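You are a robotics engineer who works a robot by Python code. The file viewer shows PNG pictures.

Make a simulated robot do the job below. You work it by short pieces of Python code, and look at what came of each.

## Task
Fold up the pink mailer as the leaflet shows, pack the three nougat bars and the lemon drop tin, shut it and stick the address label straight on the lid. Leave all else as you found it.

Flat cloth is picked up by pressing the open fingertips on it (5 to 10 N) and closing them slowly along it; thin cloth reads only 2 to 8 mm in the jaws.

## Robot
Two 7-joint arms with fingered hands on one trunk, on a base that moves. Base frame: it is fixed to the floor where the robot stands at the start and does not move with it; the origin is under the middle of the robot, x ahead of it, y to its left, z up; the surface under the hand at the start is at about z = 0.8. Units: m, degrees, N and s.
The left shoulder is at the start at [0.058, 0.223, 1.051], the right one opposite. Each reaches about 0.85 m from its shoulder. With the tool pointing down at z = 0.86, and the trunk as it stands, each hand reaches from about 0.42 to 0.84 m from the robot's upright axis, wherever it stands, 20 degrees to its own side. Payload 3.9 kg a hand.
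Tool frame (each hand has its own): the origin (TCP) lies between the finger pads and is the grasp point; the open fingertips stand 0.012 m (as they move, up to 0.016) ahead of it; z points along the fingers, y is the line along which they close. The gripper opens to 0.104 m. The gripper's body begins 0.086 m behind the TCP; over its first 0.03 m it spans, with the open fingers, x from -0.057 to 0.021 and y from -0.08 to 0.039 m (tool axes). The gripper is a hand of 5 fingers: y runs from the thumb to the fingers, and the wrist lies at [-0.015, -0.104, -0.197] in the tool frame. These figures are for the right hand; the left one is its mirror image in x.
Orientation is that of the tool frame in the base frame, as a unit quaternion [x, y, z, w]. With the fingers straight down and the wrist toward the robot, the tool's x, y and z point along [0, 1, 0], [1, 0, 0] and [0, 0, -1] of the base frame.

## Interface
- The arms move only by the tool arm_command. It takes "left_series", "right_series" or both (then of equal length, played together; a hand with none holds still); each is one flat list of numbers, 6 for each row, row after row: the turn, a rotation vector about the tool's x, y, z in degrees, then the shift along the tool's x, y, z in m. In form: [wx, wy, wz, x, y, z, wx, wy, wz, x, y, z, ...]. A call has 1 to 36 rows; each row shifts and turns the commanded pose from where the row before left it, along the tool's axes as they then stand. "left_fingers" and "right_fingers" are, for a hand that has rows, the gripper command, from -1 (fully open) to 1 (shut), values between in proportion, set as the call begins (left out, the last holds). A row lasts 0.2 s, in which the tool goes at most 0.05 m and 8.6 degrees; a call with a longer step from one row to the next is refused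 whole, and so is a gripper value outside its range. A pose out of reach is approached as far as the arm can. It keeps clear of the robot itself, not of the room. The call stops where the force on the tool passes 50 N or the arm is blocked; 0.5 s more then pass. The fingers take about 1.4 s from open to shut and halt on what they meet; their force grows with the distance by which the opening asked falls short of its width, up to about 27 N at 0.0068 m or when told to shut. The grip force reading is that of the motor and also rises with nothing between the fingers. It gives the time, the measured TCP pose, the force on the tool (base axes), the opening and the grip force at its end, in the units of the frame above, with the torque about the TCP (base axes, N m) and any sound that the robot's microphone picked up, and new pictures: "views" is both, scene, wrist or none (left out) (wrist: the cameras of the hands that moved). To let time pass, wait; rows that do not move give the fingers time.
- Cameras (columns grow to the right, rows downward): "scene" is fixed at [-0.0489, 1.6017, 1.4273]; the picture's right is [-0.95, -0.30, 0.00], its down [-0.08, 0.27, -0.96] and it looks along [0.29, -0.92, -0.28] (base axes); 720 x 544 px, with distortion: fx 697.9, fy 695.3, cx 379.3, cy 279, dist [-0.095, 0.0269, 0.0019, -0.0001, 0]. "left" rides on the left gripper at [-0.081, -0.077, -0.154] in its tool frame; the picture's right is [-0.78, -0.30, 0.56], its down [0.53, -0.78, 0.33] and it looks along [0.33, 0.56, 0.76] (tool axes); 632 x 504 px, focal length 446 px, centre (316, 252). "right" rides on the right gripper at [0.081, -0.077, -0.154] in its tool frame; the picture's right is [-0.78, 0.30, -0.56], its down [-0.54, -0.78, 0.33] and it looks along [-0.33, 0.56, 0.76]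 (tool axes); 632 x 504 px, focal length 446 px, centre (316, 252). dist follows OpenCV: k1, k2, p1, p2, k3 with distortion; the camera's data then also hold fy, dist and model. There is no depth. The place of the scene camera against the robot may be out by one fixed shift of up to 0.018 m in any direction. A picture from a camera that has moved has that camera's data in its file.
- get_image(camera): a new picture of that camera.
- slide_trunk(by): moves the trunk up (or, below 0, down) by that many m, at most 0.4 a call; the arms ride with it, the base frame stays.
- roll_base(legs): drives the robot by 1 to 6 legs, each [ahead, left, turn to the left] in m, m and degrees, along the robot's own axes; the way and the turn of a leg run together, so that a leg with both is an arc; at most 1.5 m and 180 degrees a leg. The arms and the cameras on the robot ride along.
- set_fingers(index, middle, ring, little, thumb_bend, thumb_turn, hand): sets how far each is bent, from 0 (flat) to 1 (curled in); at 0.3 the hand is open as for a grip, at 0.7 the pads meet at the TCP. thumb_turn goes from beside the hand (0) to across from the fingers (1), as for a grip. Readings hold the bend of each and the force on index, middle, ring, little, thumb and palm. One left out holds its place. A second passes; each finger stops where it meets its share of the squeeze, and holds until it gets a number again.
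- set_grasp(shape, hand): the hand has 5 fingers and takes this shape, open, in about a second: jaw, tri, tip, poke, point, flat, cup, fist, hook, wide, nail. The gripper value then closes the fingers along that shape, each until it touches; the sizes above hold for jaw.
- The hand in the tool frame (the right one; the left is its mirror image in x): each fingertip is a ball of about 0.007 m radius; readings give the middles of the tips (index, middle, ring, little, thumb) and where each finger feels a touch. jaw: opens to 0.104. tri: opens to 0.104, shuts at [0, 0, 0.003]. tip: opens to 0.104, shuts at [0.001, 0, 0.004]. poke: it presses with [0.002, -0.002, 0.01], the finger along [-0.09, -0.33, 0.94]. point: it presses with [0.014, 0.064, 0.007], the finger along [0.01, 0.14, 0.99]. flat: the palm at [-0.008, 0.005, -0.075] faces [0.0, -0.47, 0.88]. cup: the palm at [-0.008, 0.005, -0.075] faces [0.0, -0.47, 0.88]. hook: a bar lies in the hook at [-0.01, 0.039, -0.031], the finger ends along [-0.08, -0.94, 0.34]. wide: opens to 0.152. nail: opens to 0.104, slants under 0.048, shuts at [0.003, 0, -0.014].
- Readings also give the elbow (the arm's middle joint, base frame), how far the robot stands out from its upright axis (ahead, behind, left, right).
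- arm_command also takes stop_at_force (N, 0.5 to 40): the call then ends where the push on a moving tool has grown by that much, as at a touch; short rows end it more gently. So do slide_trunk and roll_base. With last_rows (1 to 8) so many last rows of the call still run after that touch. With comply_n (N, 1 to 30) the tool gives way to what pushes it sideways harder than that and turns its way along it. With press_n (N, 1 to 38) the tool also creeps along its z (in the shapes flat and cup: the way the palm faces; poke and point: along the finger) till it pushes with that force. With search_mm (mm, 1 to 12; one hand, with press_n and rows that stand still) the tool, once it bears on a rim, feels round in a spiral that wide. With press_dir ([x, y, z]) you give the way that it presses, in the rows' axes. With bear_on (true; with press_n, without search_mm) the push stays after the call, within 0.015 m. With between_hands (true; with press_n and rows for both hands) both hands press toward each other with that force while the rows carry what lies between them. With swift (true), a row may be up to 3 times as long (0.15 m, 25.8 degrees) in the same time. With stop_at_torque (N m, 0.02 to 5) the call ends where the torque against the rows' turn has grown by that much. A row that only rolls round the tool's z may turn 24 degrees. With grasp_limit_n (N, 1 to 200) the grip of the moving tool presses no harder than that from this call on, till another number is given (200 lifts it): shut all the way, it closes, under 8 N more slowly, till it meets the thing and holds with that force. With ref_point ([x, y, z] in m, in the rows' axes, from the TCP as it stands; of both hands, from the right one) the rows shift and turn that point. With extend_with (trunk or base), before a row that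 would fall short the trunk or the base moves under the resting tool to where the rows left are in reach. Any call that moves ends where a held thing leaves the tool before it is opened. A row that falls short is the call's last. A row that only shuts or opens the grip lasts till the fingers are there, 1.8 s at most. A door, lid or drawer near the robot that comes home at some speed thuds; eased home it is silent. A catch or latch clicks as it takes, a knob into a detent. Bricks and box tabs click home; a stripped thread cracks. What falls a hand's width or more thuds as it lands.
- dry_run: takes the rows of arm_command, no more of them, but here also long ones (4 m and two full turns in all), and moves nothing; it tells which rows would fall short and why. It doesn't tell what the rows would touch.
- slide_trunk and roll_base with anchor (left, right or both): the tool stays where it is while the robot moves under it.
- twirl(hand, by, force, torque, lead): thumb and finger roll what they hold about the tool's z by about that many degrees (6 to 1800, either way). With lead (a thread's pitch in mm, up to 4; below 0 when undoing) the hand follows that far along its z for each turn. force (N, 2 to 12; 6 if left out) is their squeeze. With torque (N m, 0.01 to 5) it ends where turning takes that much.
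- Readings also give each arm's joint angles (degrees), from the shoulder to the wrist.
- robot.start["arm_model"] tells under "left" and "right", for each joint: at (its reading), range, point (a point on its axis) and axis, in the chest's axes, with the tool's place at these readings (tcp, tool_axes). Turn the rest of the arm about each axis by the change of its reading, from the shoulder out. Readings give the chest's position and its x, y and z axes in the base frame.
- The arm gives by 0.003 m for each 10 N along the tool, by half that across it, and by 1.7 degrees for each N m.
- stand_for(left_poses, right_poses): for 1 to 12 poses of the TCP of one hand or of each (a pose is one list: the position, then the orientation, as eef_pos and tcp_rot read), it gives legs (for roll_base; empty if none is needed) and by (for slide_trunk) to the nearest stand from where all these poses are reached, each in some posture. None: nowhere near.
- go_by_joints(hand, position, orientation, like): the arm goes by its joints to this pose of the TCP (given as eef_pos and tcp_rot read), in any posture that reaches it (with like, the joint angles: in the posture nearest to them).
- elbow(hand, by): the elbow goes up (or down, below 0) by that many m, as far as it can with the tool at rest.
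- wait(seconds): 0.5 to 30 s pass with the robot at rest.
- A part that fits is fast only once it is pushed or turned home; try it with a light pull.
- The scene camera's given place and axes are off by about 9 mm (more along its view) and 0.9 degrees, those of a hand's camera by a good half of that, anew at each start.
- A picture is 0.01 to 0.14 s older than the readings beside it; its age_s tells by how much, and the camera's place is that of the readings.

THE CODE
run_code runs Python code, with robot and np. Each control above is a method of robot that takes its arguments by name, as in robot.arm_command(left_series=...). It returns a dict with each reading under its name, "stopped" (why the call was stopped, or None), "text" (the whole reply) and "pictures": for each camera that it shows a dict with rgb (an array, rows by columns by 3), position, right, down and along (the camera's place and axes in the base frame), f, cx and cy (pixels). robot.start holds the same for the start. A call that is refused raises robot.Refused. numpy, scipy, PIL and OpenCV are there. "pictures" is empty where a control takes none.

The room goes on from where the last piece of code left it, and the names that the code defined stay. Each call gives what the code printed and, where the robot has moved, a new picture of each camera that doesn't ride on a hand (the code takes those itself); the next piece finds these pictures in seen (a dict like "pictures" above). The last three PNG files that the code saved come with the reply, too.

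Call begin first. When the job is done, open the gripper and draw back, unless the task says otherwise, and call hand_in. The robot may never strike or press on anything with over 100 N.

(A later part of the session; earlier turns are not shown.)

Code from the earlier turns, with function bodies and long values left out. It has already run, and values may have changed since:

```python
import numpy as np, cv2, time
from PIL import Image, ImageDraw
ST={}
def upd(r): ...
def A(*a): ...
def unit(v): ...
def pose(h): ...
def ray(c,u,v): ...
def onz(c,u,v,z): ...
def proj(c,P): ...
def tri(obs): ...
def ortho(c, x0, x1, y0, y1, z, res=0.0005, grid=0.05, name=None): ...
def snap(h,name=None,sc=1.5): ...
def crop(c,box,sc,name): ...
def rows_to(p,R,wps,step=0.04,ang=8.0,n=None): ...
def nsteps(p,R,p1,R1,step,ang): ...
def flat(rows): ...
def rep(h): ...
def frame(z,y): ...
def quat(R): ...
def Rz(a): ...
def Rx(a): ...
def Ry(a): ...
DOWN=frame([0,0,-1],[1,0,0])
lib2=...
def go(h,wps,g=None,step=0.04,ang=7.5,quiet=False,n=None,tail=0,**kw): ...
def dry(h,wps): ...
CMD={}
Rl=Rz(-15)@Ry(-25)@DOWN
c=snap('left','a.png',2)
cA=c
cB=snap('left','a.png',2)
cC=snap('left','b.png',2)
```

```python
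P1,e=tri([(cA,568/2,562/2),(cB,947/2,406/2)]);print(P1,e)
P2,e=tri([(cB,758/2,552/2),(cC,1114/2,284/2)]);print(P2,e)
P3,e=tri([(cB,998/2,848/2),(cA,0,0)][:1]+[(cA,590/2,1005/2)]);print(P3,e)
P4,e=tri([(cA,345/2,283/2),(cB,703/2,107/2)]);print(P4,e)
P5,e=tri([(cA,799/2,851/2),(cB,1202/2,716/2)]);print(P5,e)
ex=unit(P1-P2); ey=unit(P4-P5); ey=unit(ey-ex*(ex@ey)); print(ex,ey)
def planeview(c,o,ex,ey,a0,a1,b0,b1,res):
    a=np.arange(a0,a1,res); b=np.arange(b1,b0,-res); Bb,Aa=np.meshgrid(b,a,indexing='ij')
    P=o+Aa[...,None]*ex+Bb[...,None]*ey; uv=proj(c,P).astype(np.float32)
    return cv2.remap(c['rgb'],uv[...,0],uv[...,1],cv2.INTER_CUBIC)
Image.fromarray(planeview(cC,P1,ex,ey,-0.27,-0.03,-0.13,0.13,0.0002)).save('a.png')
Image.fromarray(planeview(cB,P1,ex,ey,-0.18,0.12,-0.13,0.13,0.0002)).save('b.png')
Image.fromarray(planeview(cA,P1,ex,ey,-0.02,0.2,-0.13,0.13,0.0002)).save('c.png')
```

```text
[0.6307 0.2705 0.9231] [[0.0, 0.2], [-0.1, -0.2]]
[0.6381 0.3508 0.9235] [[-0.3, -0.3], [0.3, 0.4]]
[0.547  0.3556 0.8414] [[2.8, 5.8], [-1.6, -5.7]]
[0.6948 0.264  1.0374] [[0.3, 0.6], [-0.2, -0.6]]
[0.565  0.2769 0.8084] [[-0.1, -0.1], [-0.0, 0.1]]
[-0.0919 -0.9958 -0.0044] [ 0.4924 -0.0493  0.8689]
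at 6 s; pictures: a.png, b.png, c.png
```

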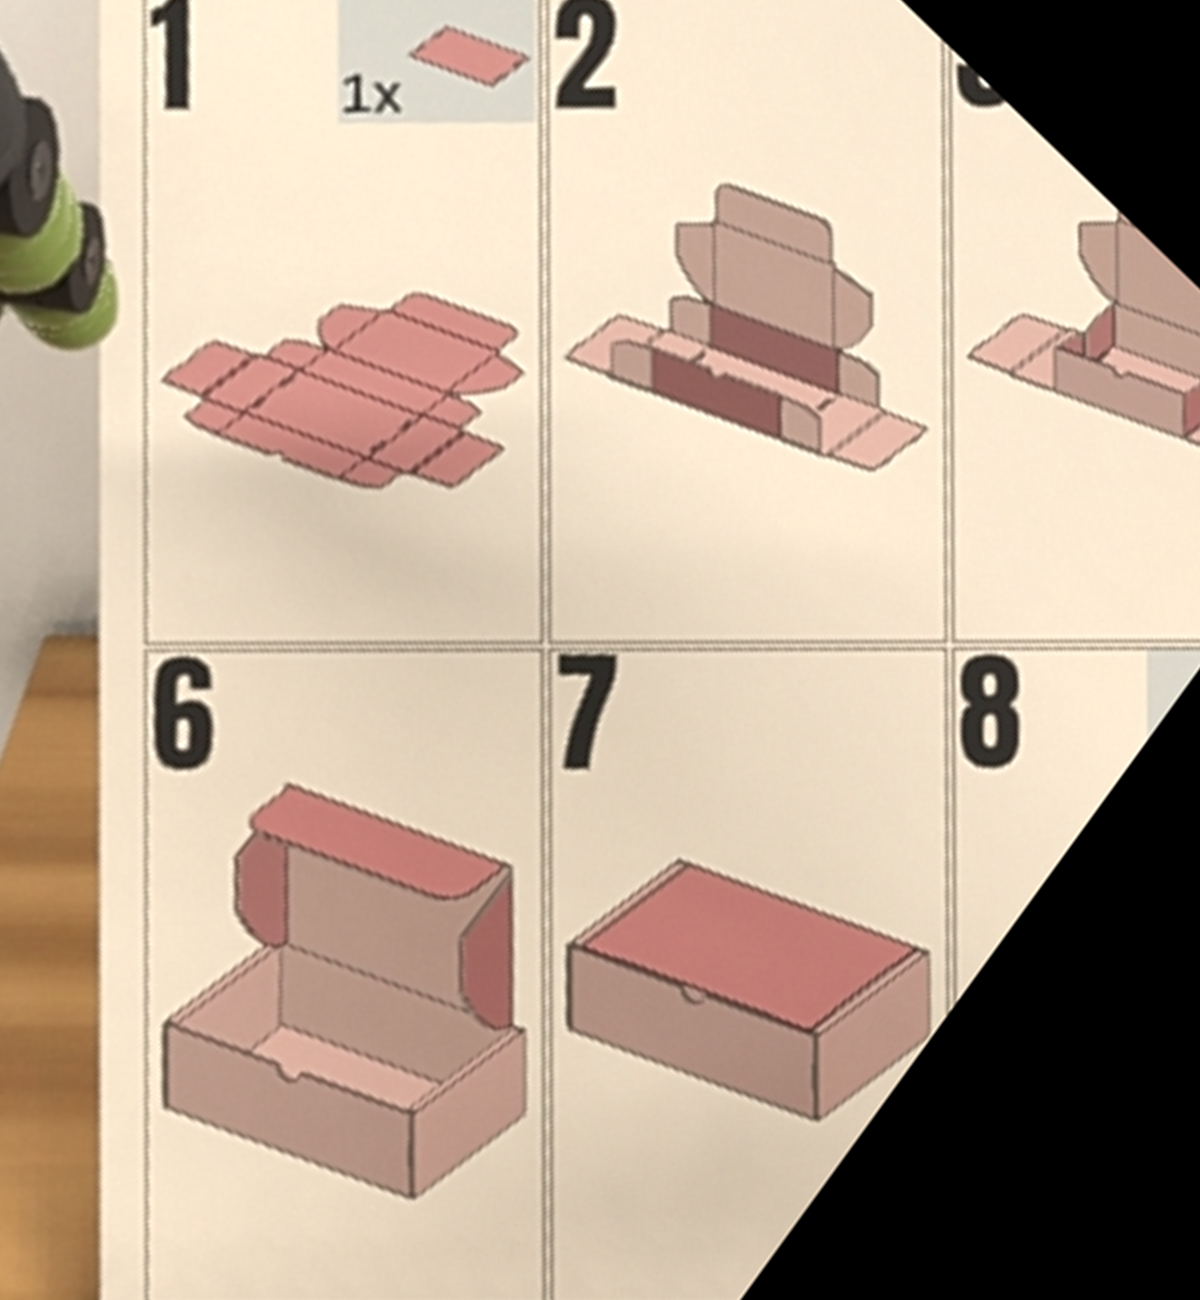

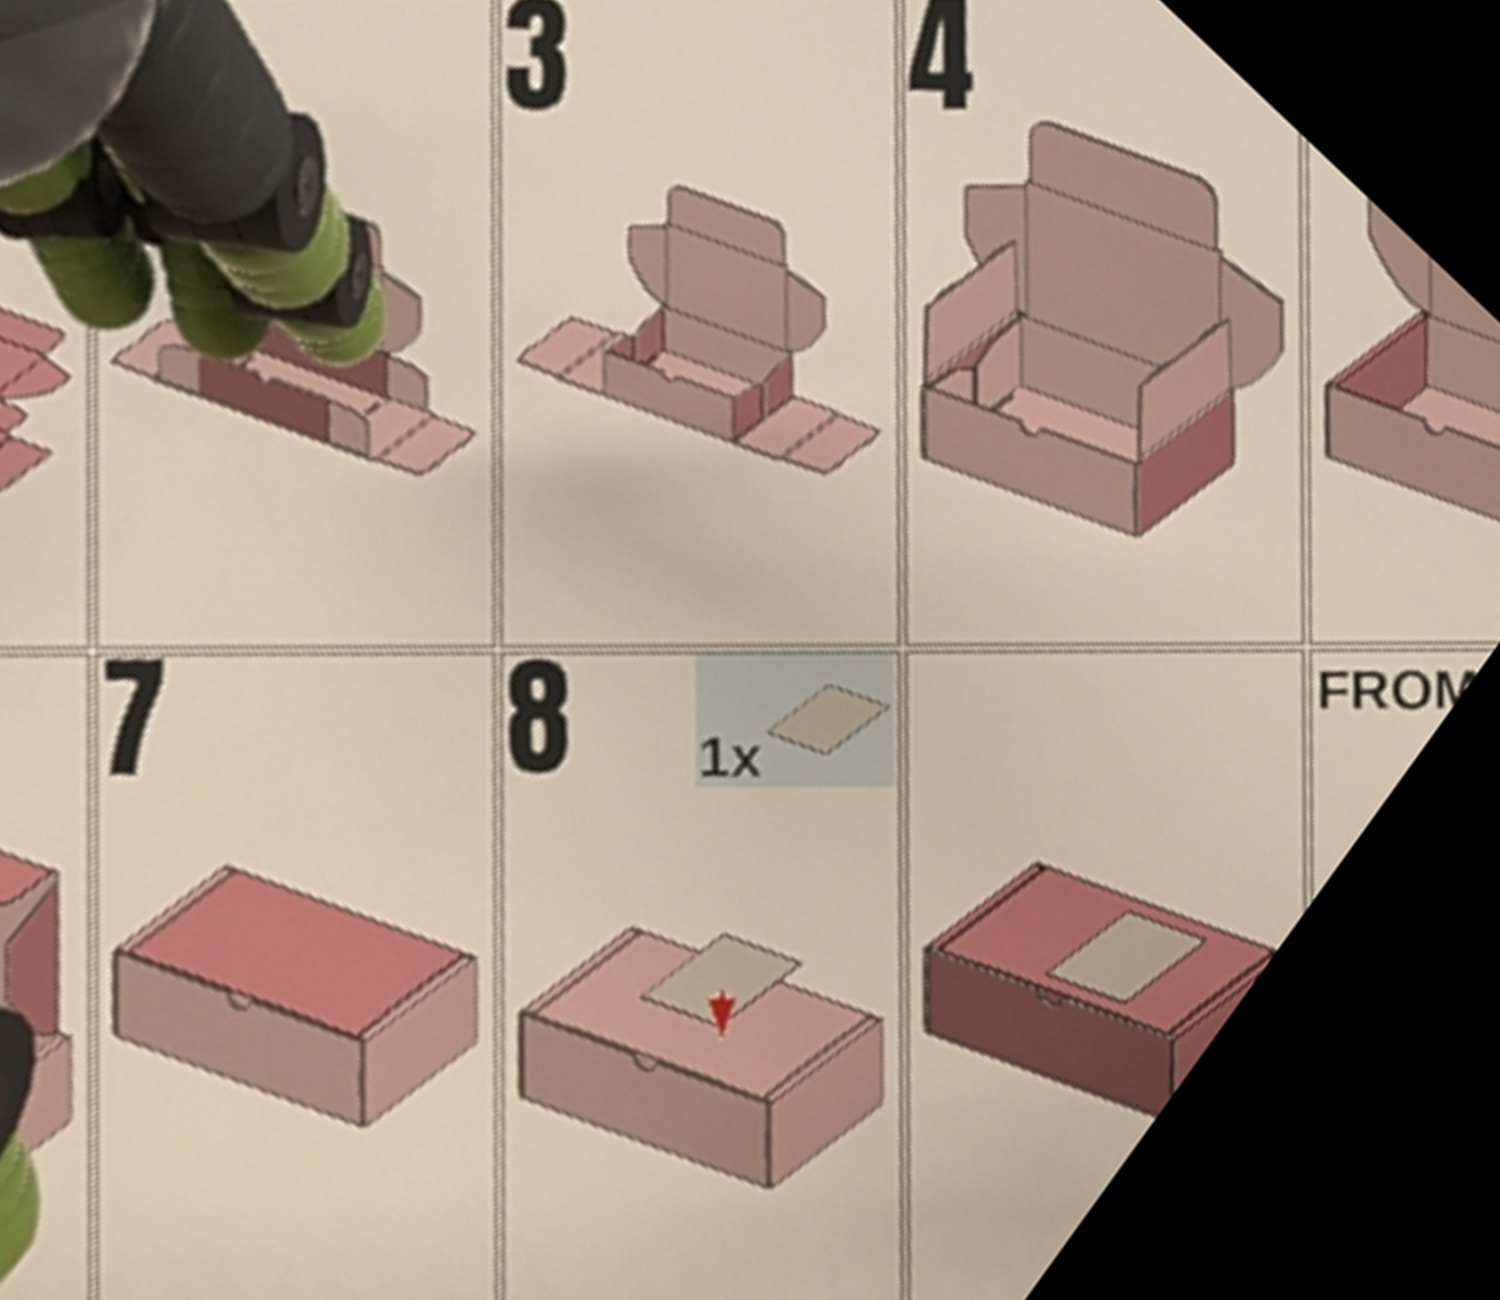

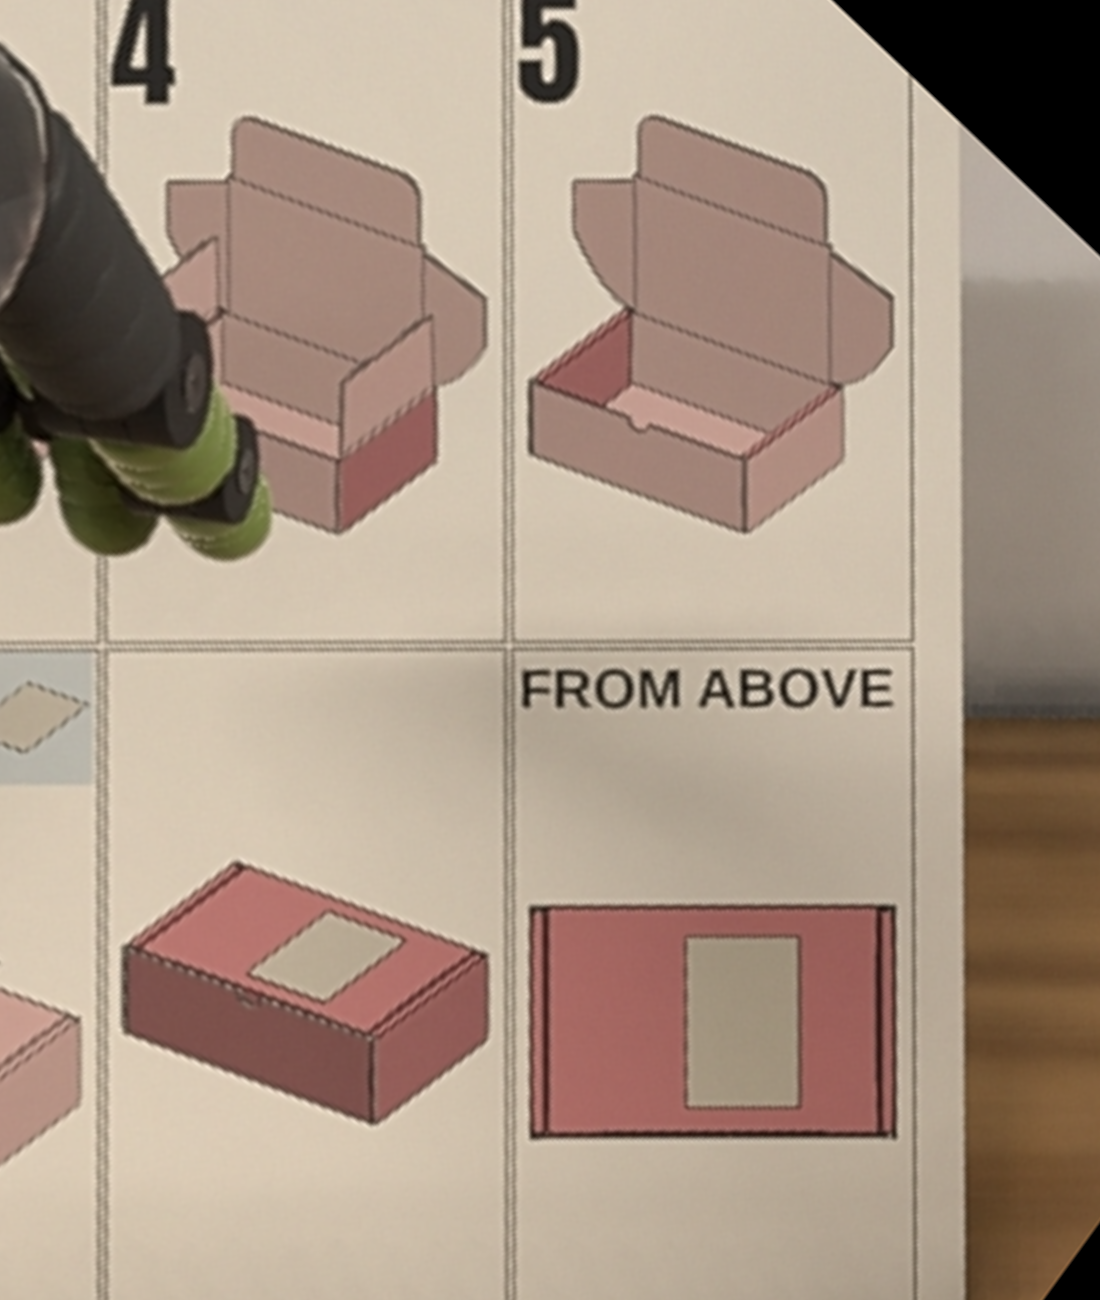

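```python
Rv=Rz(-10)@Ry(15)@DOWN
print(dry('left',[(A(0.45,0.50,1.1),DOWN),(A(0.36,0.42,1.1),Rv)]))
go('left',[(A(0.45,0.50,1.1),DOWN),(A(0.36,0.42,1.1),Rv)])
print(ST['left_elbow'],ST['left_joint angles'])
cT=snap('left','a.png',2)
ortho(cT,0.2,0.7,0.0,0.6,0.8,name='b.png')
```

```text
every row is in reach
left fingertips at the last pose, as now bent (base frame): [[0.411, 0.404, 1.083], [0.415, 0.42, 1.082], [0.42, 0.436, 1.085], [0.424, 0.451, 1.104], [0.301, 0.429, 1.114]]
left p [0.3587 0.4177 1.0999] z [-0.25  0.05 -0.97] y [ 0.95 -0.17 -0.26] F [0.3, 0.1, 0.0] gap 0.1036 ff [0.0, 0.1, 0.0, 0.0, 0.0, 0.0] stop: None
[0.131, 0.5383, 1.0978] [125.0, 78.3, -65.6, 102.3, 100.8, -115.5, 17.8]
at 8 s; pictures: scene, a.png, b.png
```

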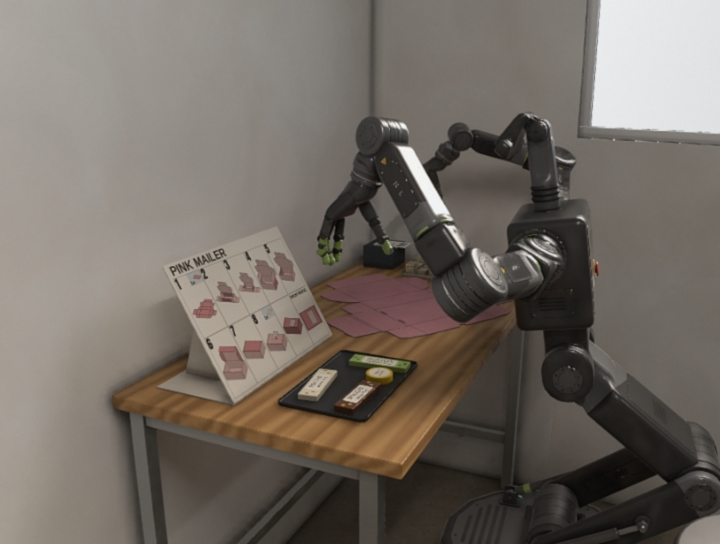

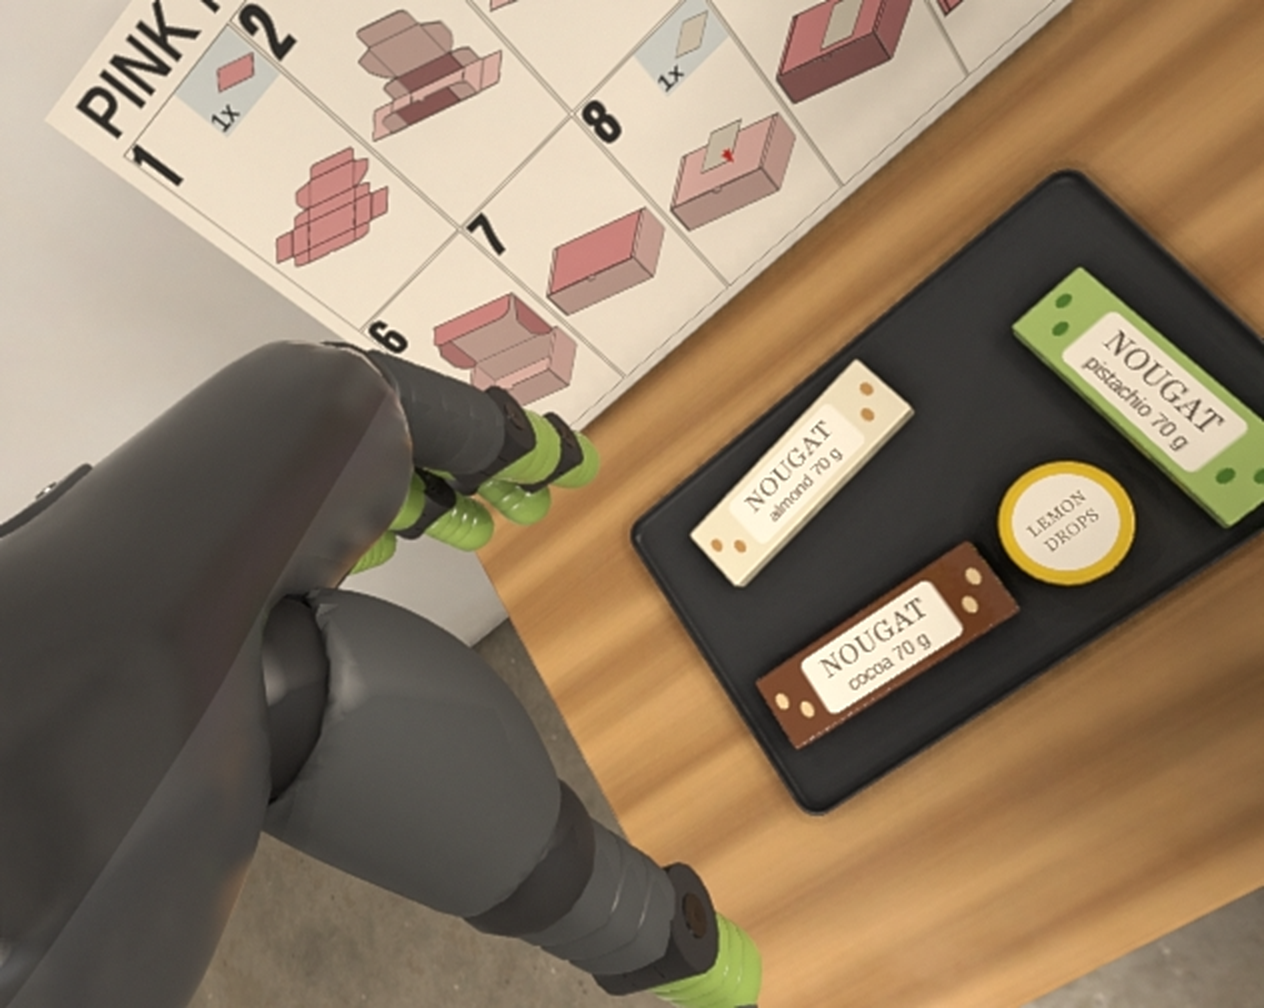

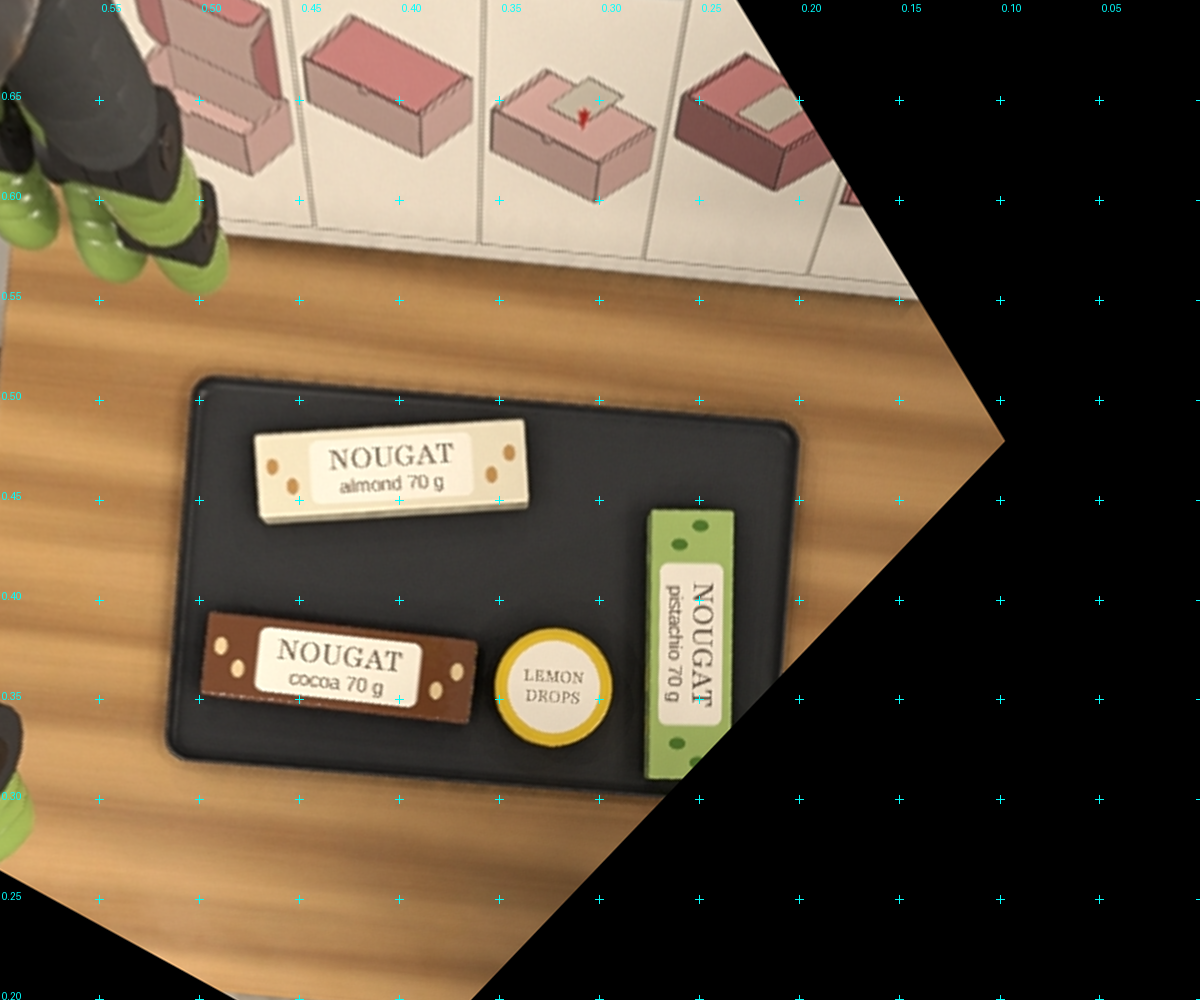

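```python
Rv=Rz(-38)@Ry(10)@DOWN
print(dry('left',[(A(0.36,0.12,1.12),Rv)]))
go('left',[(A(0.36,0.12,1.12),Rv)])
print(ST['left_elbow'],ST['left_joint angles'])
c1=snap('left','a.png',2)
ortho(c1,0.1,0.8,-0.5,0.2,0.802,name='b.png')
```

```text
every row is in reach
left fingertips at the last pose, as now bent (base frame): [[0.401, 0.082, 1.109], [0.412, 0.095, 1.108], [0.424, 0.107, 1.111], [0.433, 0.119, 1.131], [0.314, 0.157, 1.13]]
left p [0.3613 0.1212 1.1214] z [-0.14  0.1  -0.98] y [ 0.78 -0.6  -0.18] F [-0.1, -0.1, -0.3] gap 0.1035 ff [0.0, 0.1, 0.1, 0.0, 0.0, 0.1] stop: None
[0.2778, 0.4335, 1.1804] [128.4, 42.9, -65.8, 111.6, 111.3, -98.8, 40.3]
at 10 s; pictures: scene, a.png, b.png
```

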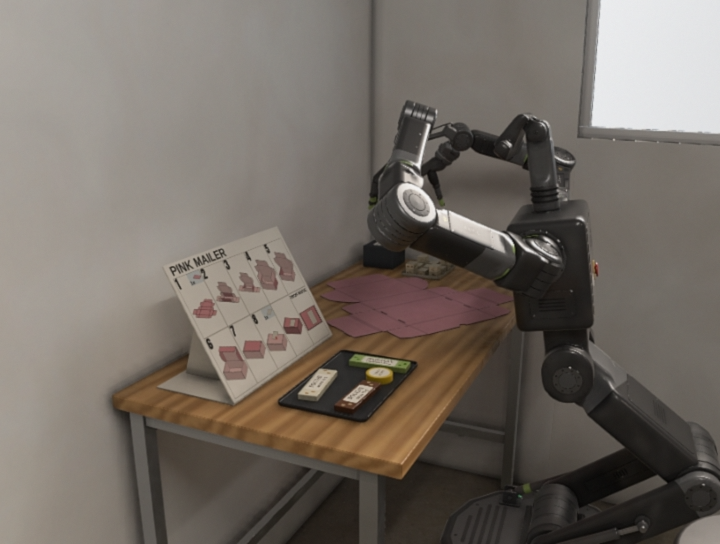

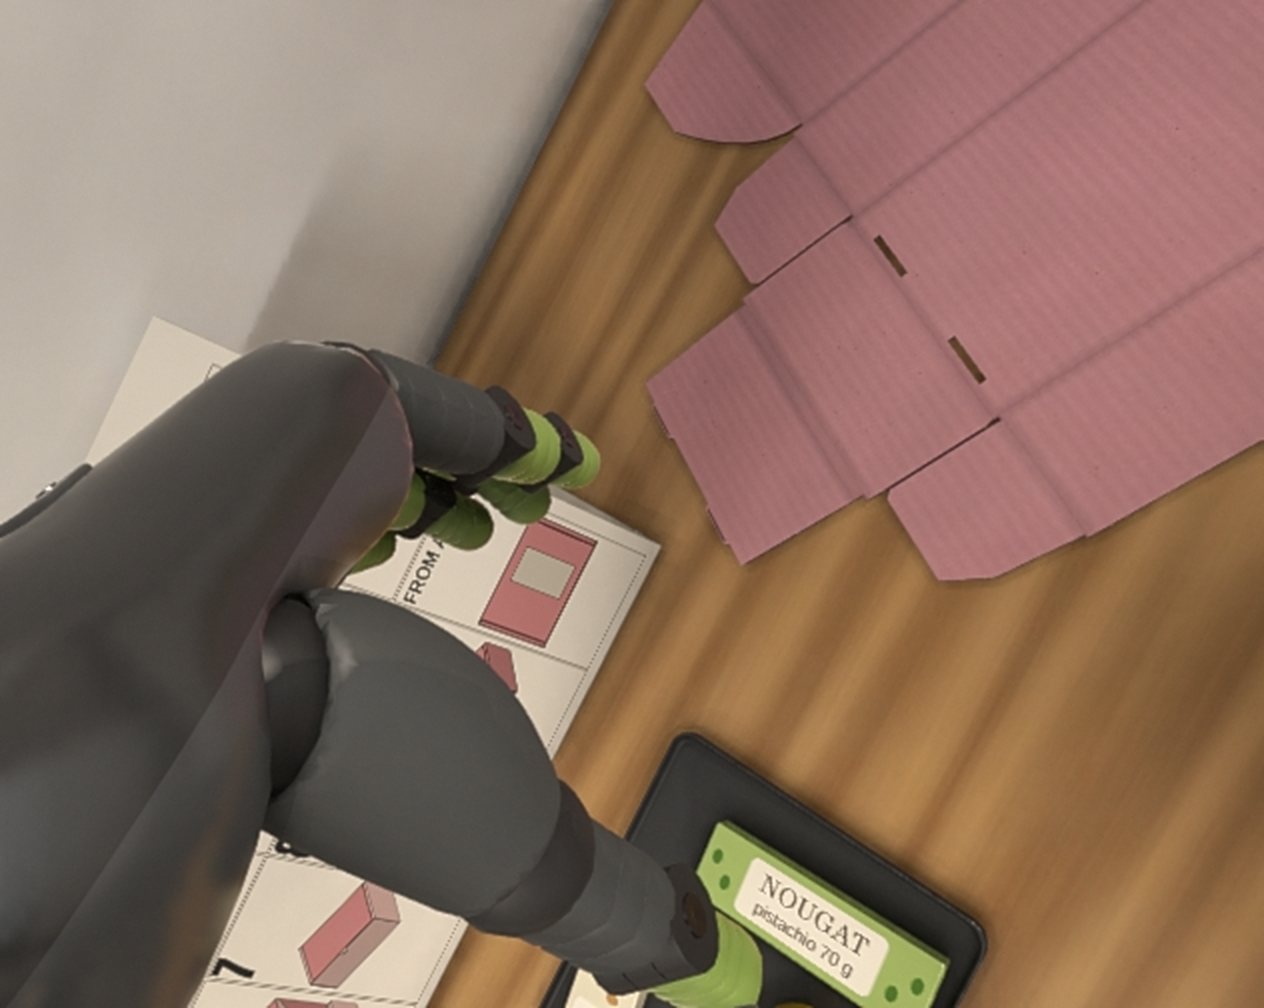

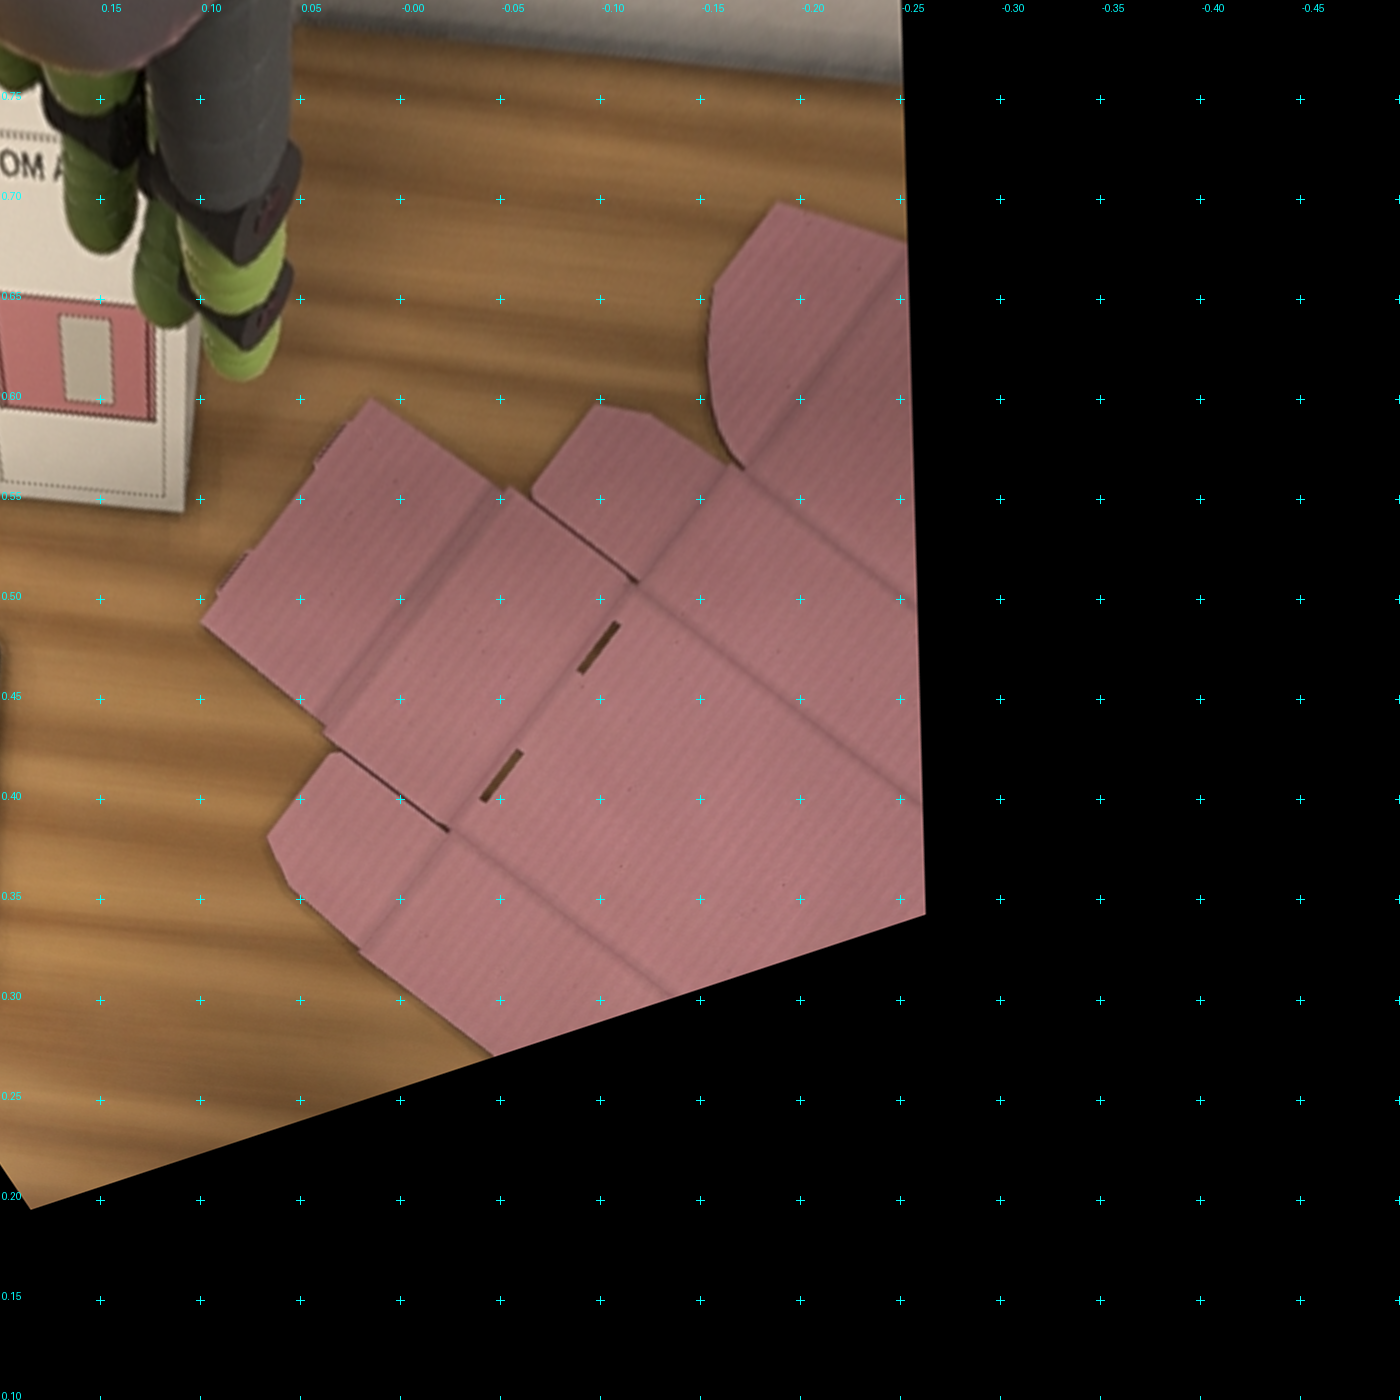

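```python
Rv=Rz(0)@Ry(15)@DOWN
wp=[(A(0.27,-0.42,1.12),Rv)]
print(dry('right',wp))
go('right',wp)
print(ST['right_elbow'],ST['right_joint angles'])
c2=snap('right','a.png',2)
ortho(c2,0.0,0.7,-0.7,0.0,0.802,name='b.png')
```

```text
every row is in reach
right fingertips at the last pose, as now bent (base frame): [[0.324, -0.414, 1.103], [0.325, -0.431, 1.102], [0.326, -0.448, 1.106], [0.329, -0.463, 1.125], [0.211, -0.42, 1.135]]
right p [ 0.27   -0.4197  1.1213] z [-0.26  0.   -0.97] y [ 0.97  0.   -0.26] F [-0.5, -0.2, 0.8] gap 0.1035 ff [0.0, 0.1, 0.0, 0.0, 0.0, 0.0] stop: None
[0.0023, -0.5297, 1.1508] [48.6, 110.1, 8.3, 110.4, 118.1, -105.8, 23.0]
at 12 s; pictures: scene, a.png, b.png
```

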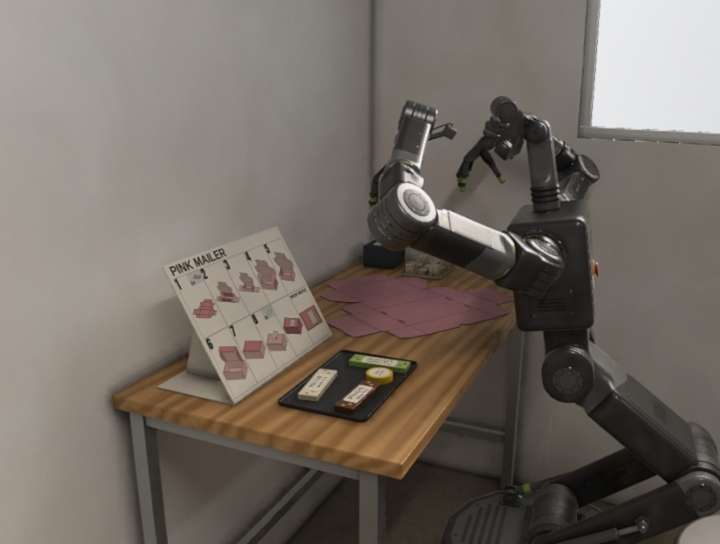

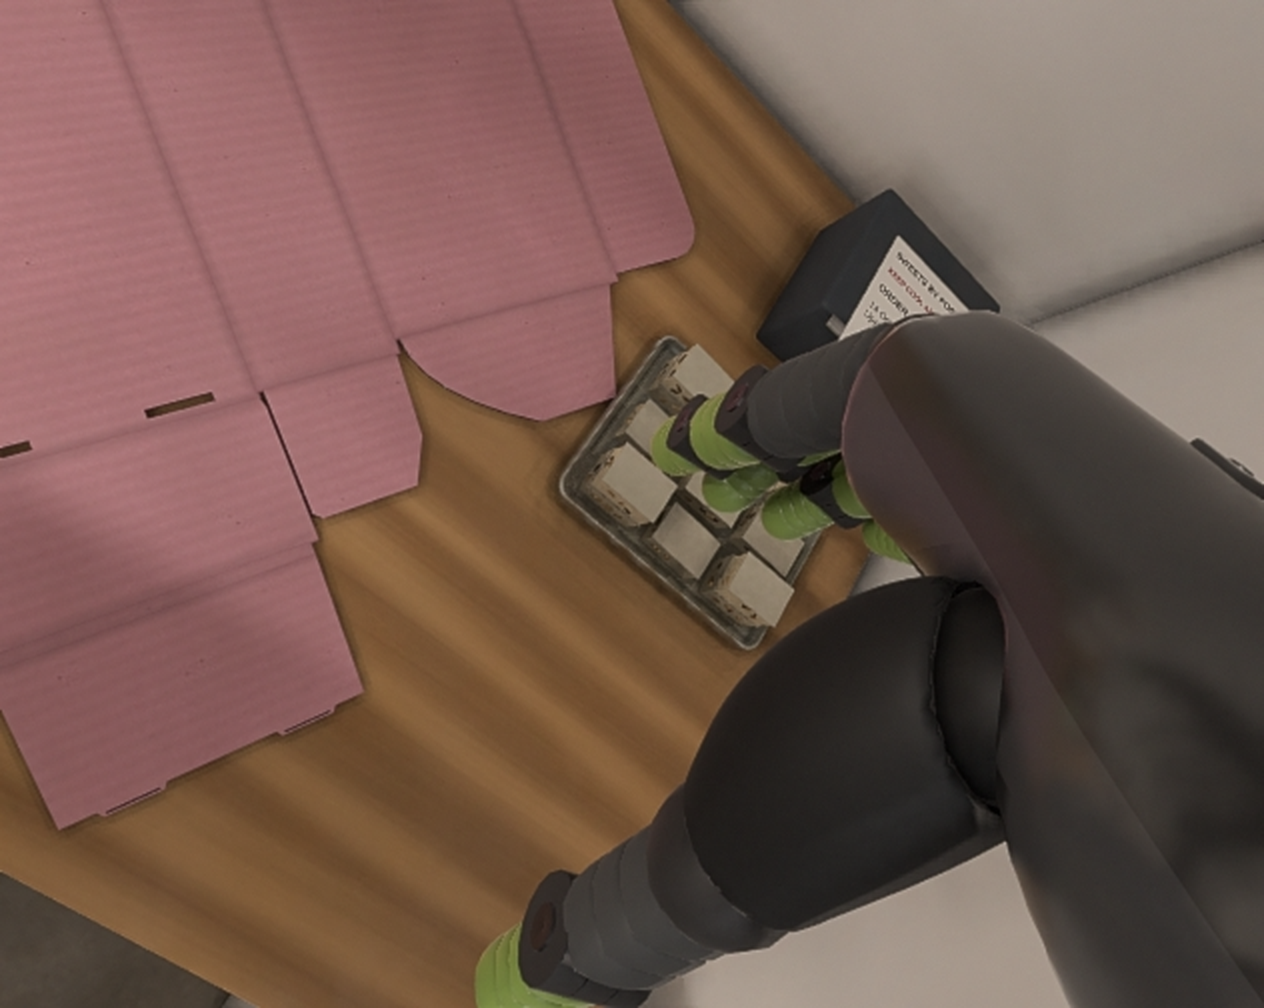

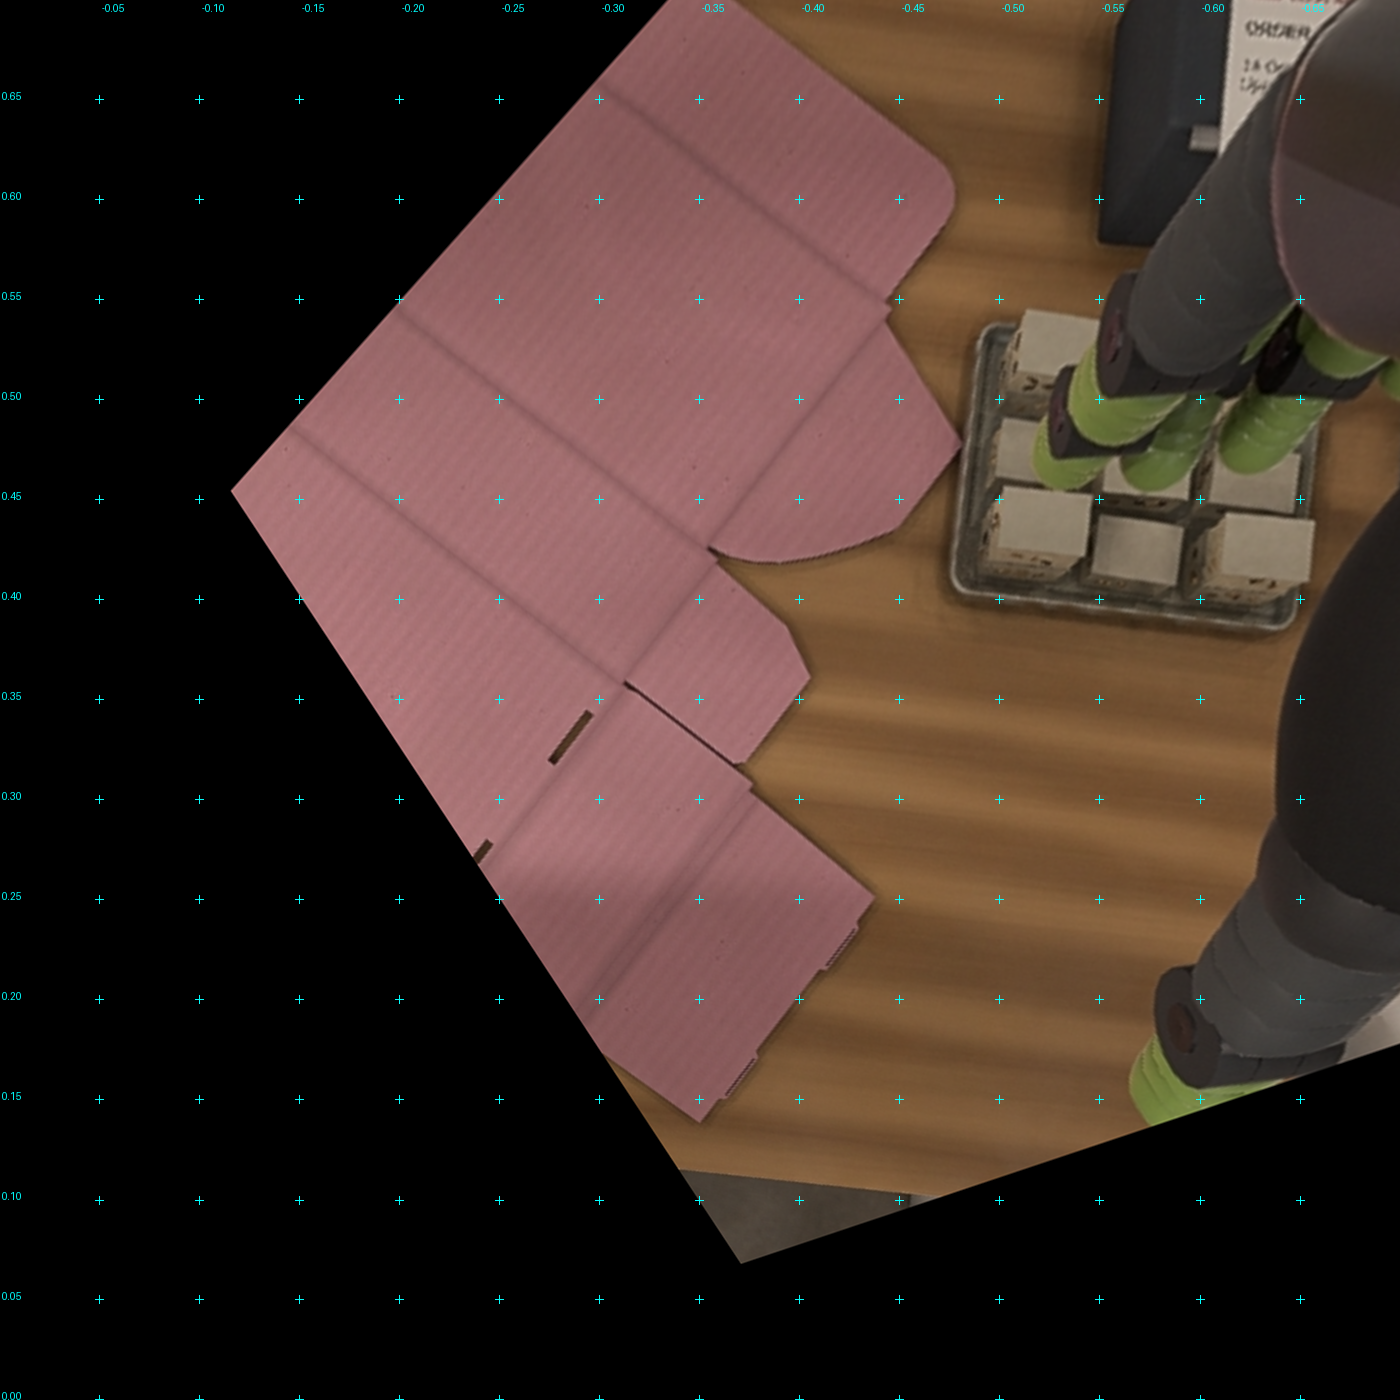

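```python
Rv=Rz(-60)@Ry(0)@DOWN
wp=[(A(0.40,-0.45,1.12),Rz(-30)@DOWN),(A(0.42,-0.50,1.1),Rv)]
print(dry('right',wp))
go('right',wp)
print(ST['right_elbow'],ST['right_joint angles'])
c3=snap('right','a.png',2)
```

```text
every row is in reach
right fingertips at the last pose, as now bent (base frame): [[0.453, -0.548, 1.098], [0.438, -0.557, 1.097], [0.424, -0.566, 1.101], [0.41, -0.571, 1.12], [0.389, -0.449, 1.098]]
right p [ 0.4172 -0.5011  1.1007] z [-0. -0. -1.] y [ 0.5  -0.87  0.  ] F [-0.7, 0.0, 0.5] gap 0.1035 ff [0.0, 0.1, 0.0, 0.0, 0.0, 0.0] stop: None
[0.0522, -0.4678, 1.2664] [15.4, 130.7, 7.0, 101.4, 96.8, -82.9, 74.5]
at 14 s; pictures: scene, a.png
```

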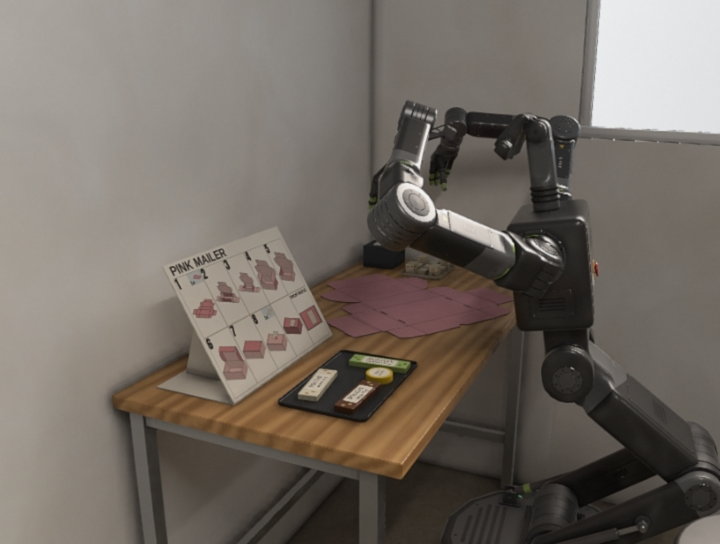

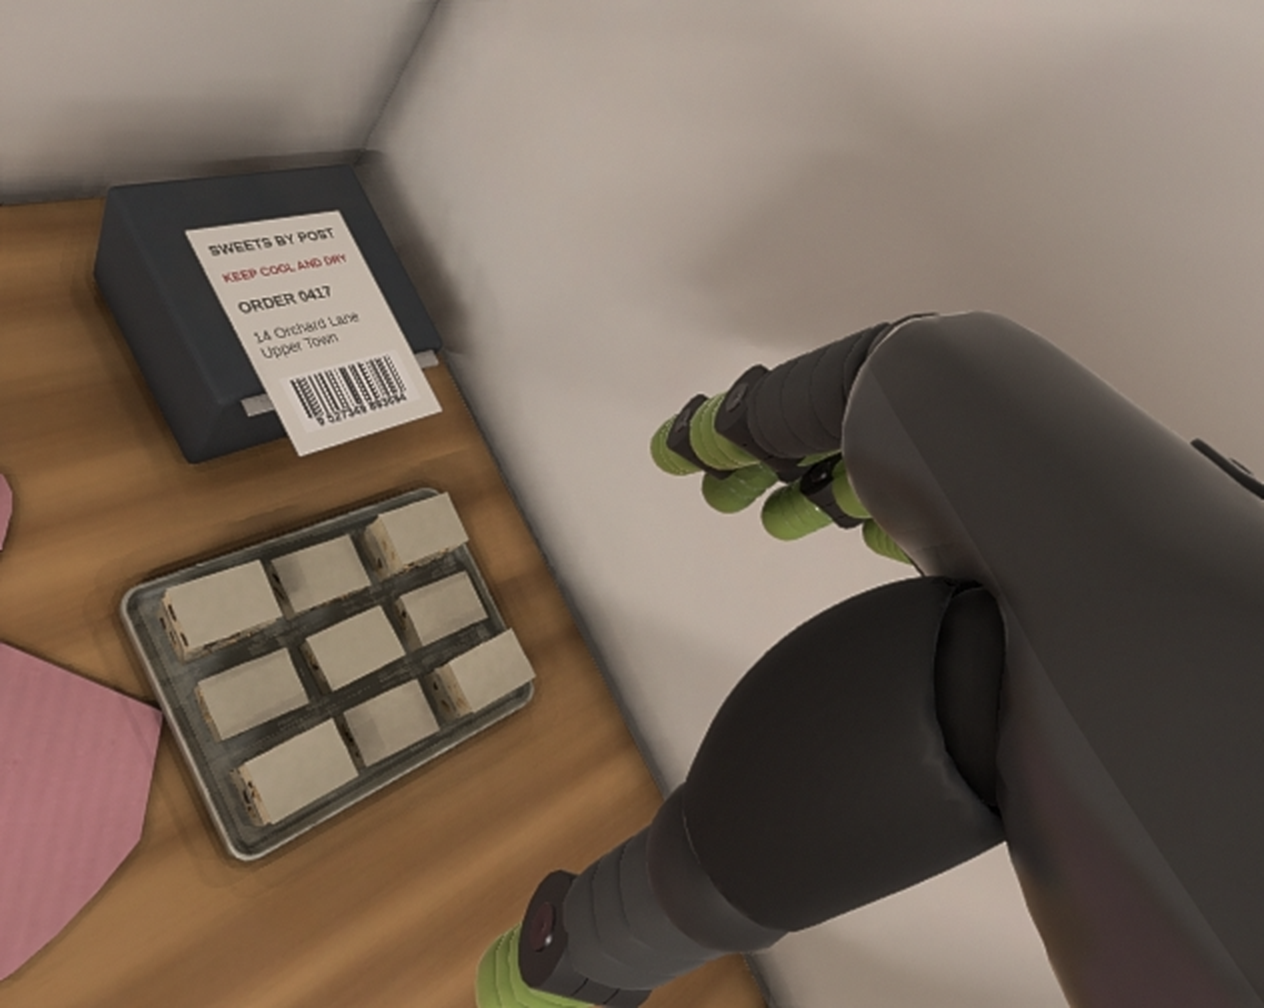

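```python
wp=[(A(0.50,-0.50,1.06),Rz(-60)@DOWN)]
go('right',wp)
c4=snap('right','a.png',2)
print(tri([(c3,186/2,230/2),(c2,897/2,236/2)]))
for n,(u,v) in dict(wallR1=(660,790),wallR2=(445,355),back=(0,205)).items(): print(n,onz(c3,u/2,v/2,0.8))
```

```text
right p [ 0.5022 -0.4997  1.0589] z [ 0. -0. -1.] y [ 0.5  -0.86  0.  ] F [0.6, 0.3, 0.1] gap 0.1035 ff [0.0, 0.1, 0.0, 0.0, 0.0, 0.0] stop: None
(array([ 0.6558, -0.5744,  0.8786]), [[1.5, -0.3], [-0.8, -0.6]])
wallR1 [ 0.289  -0.6799  0.8   ]
wallR2 [ 0.5832 -0.7135  0.8   ]
back [ 0.7313 -0.535   0.8   ]
at 16 s; pictures: scene, a.png
```

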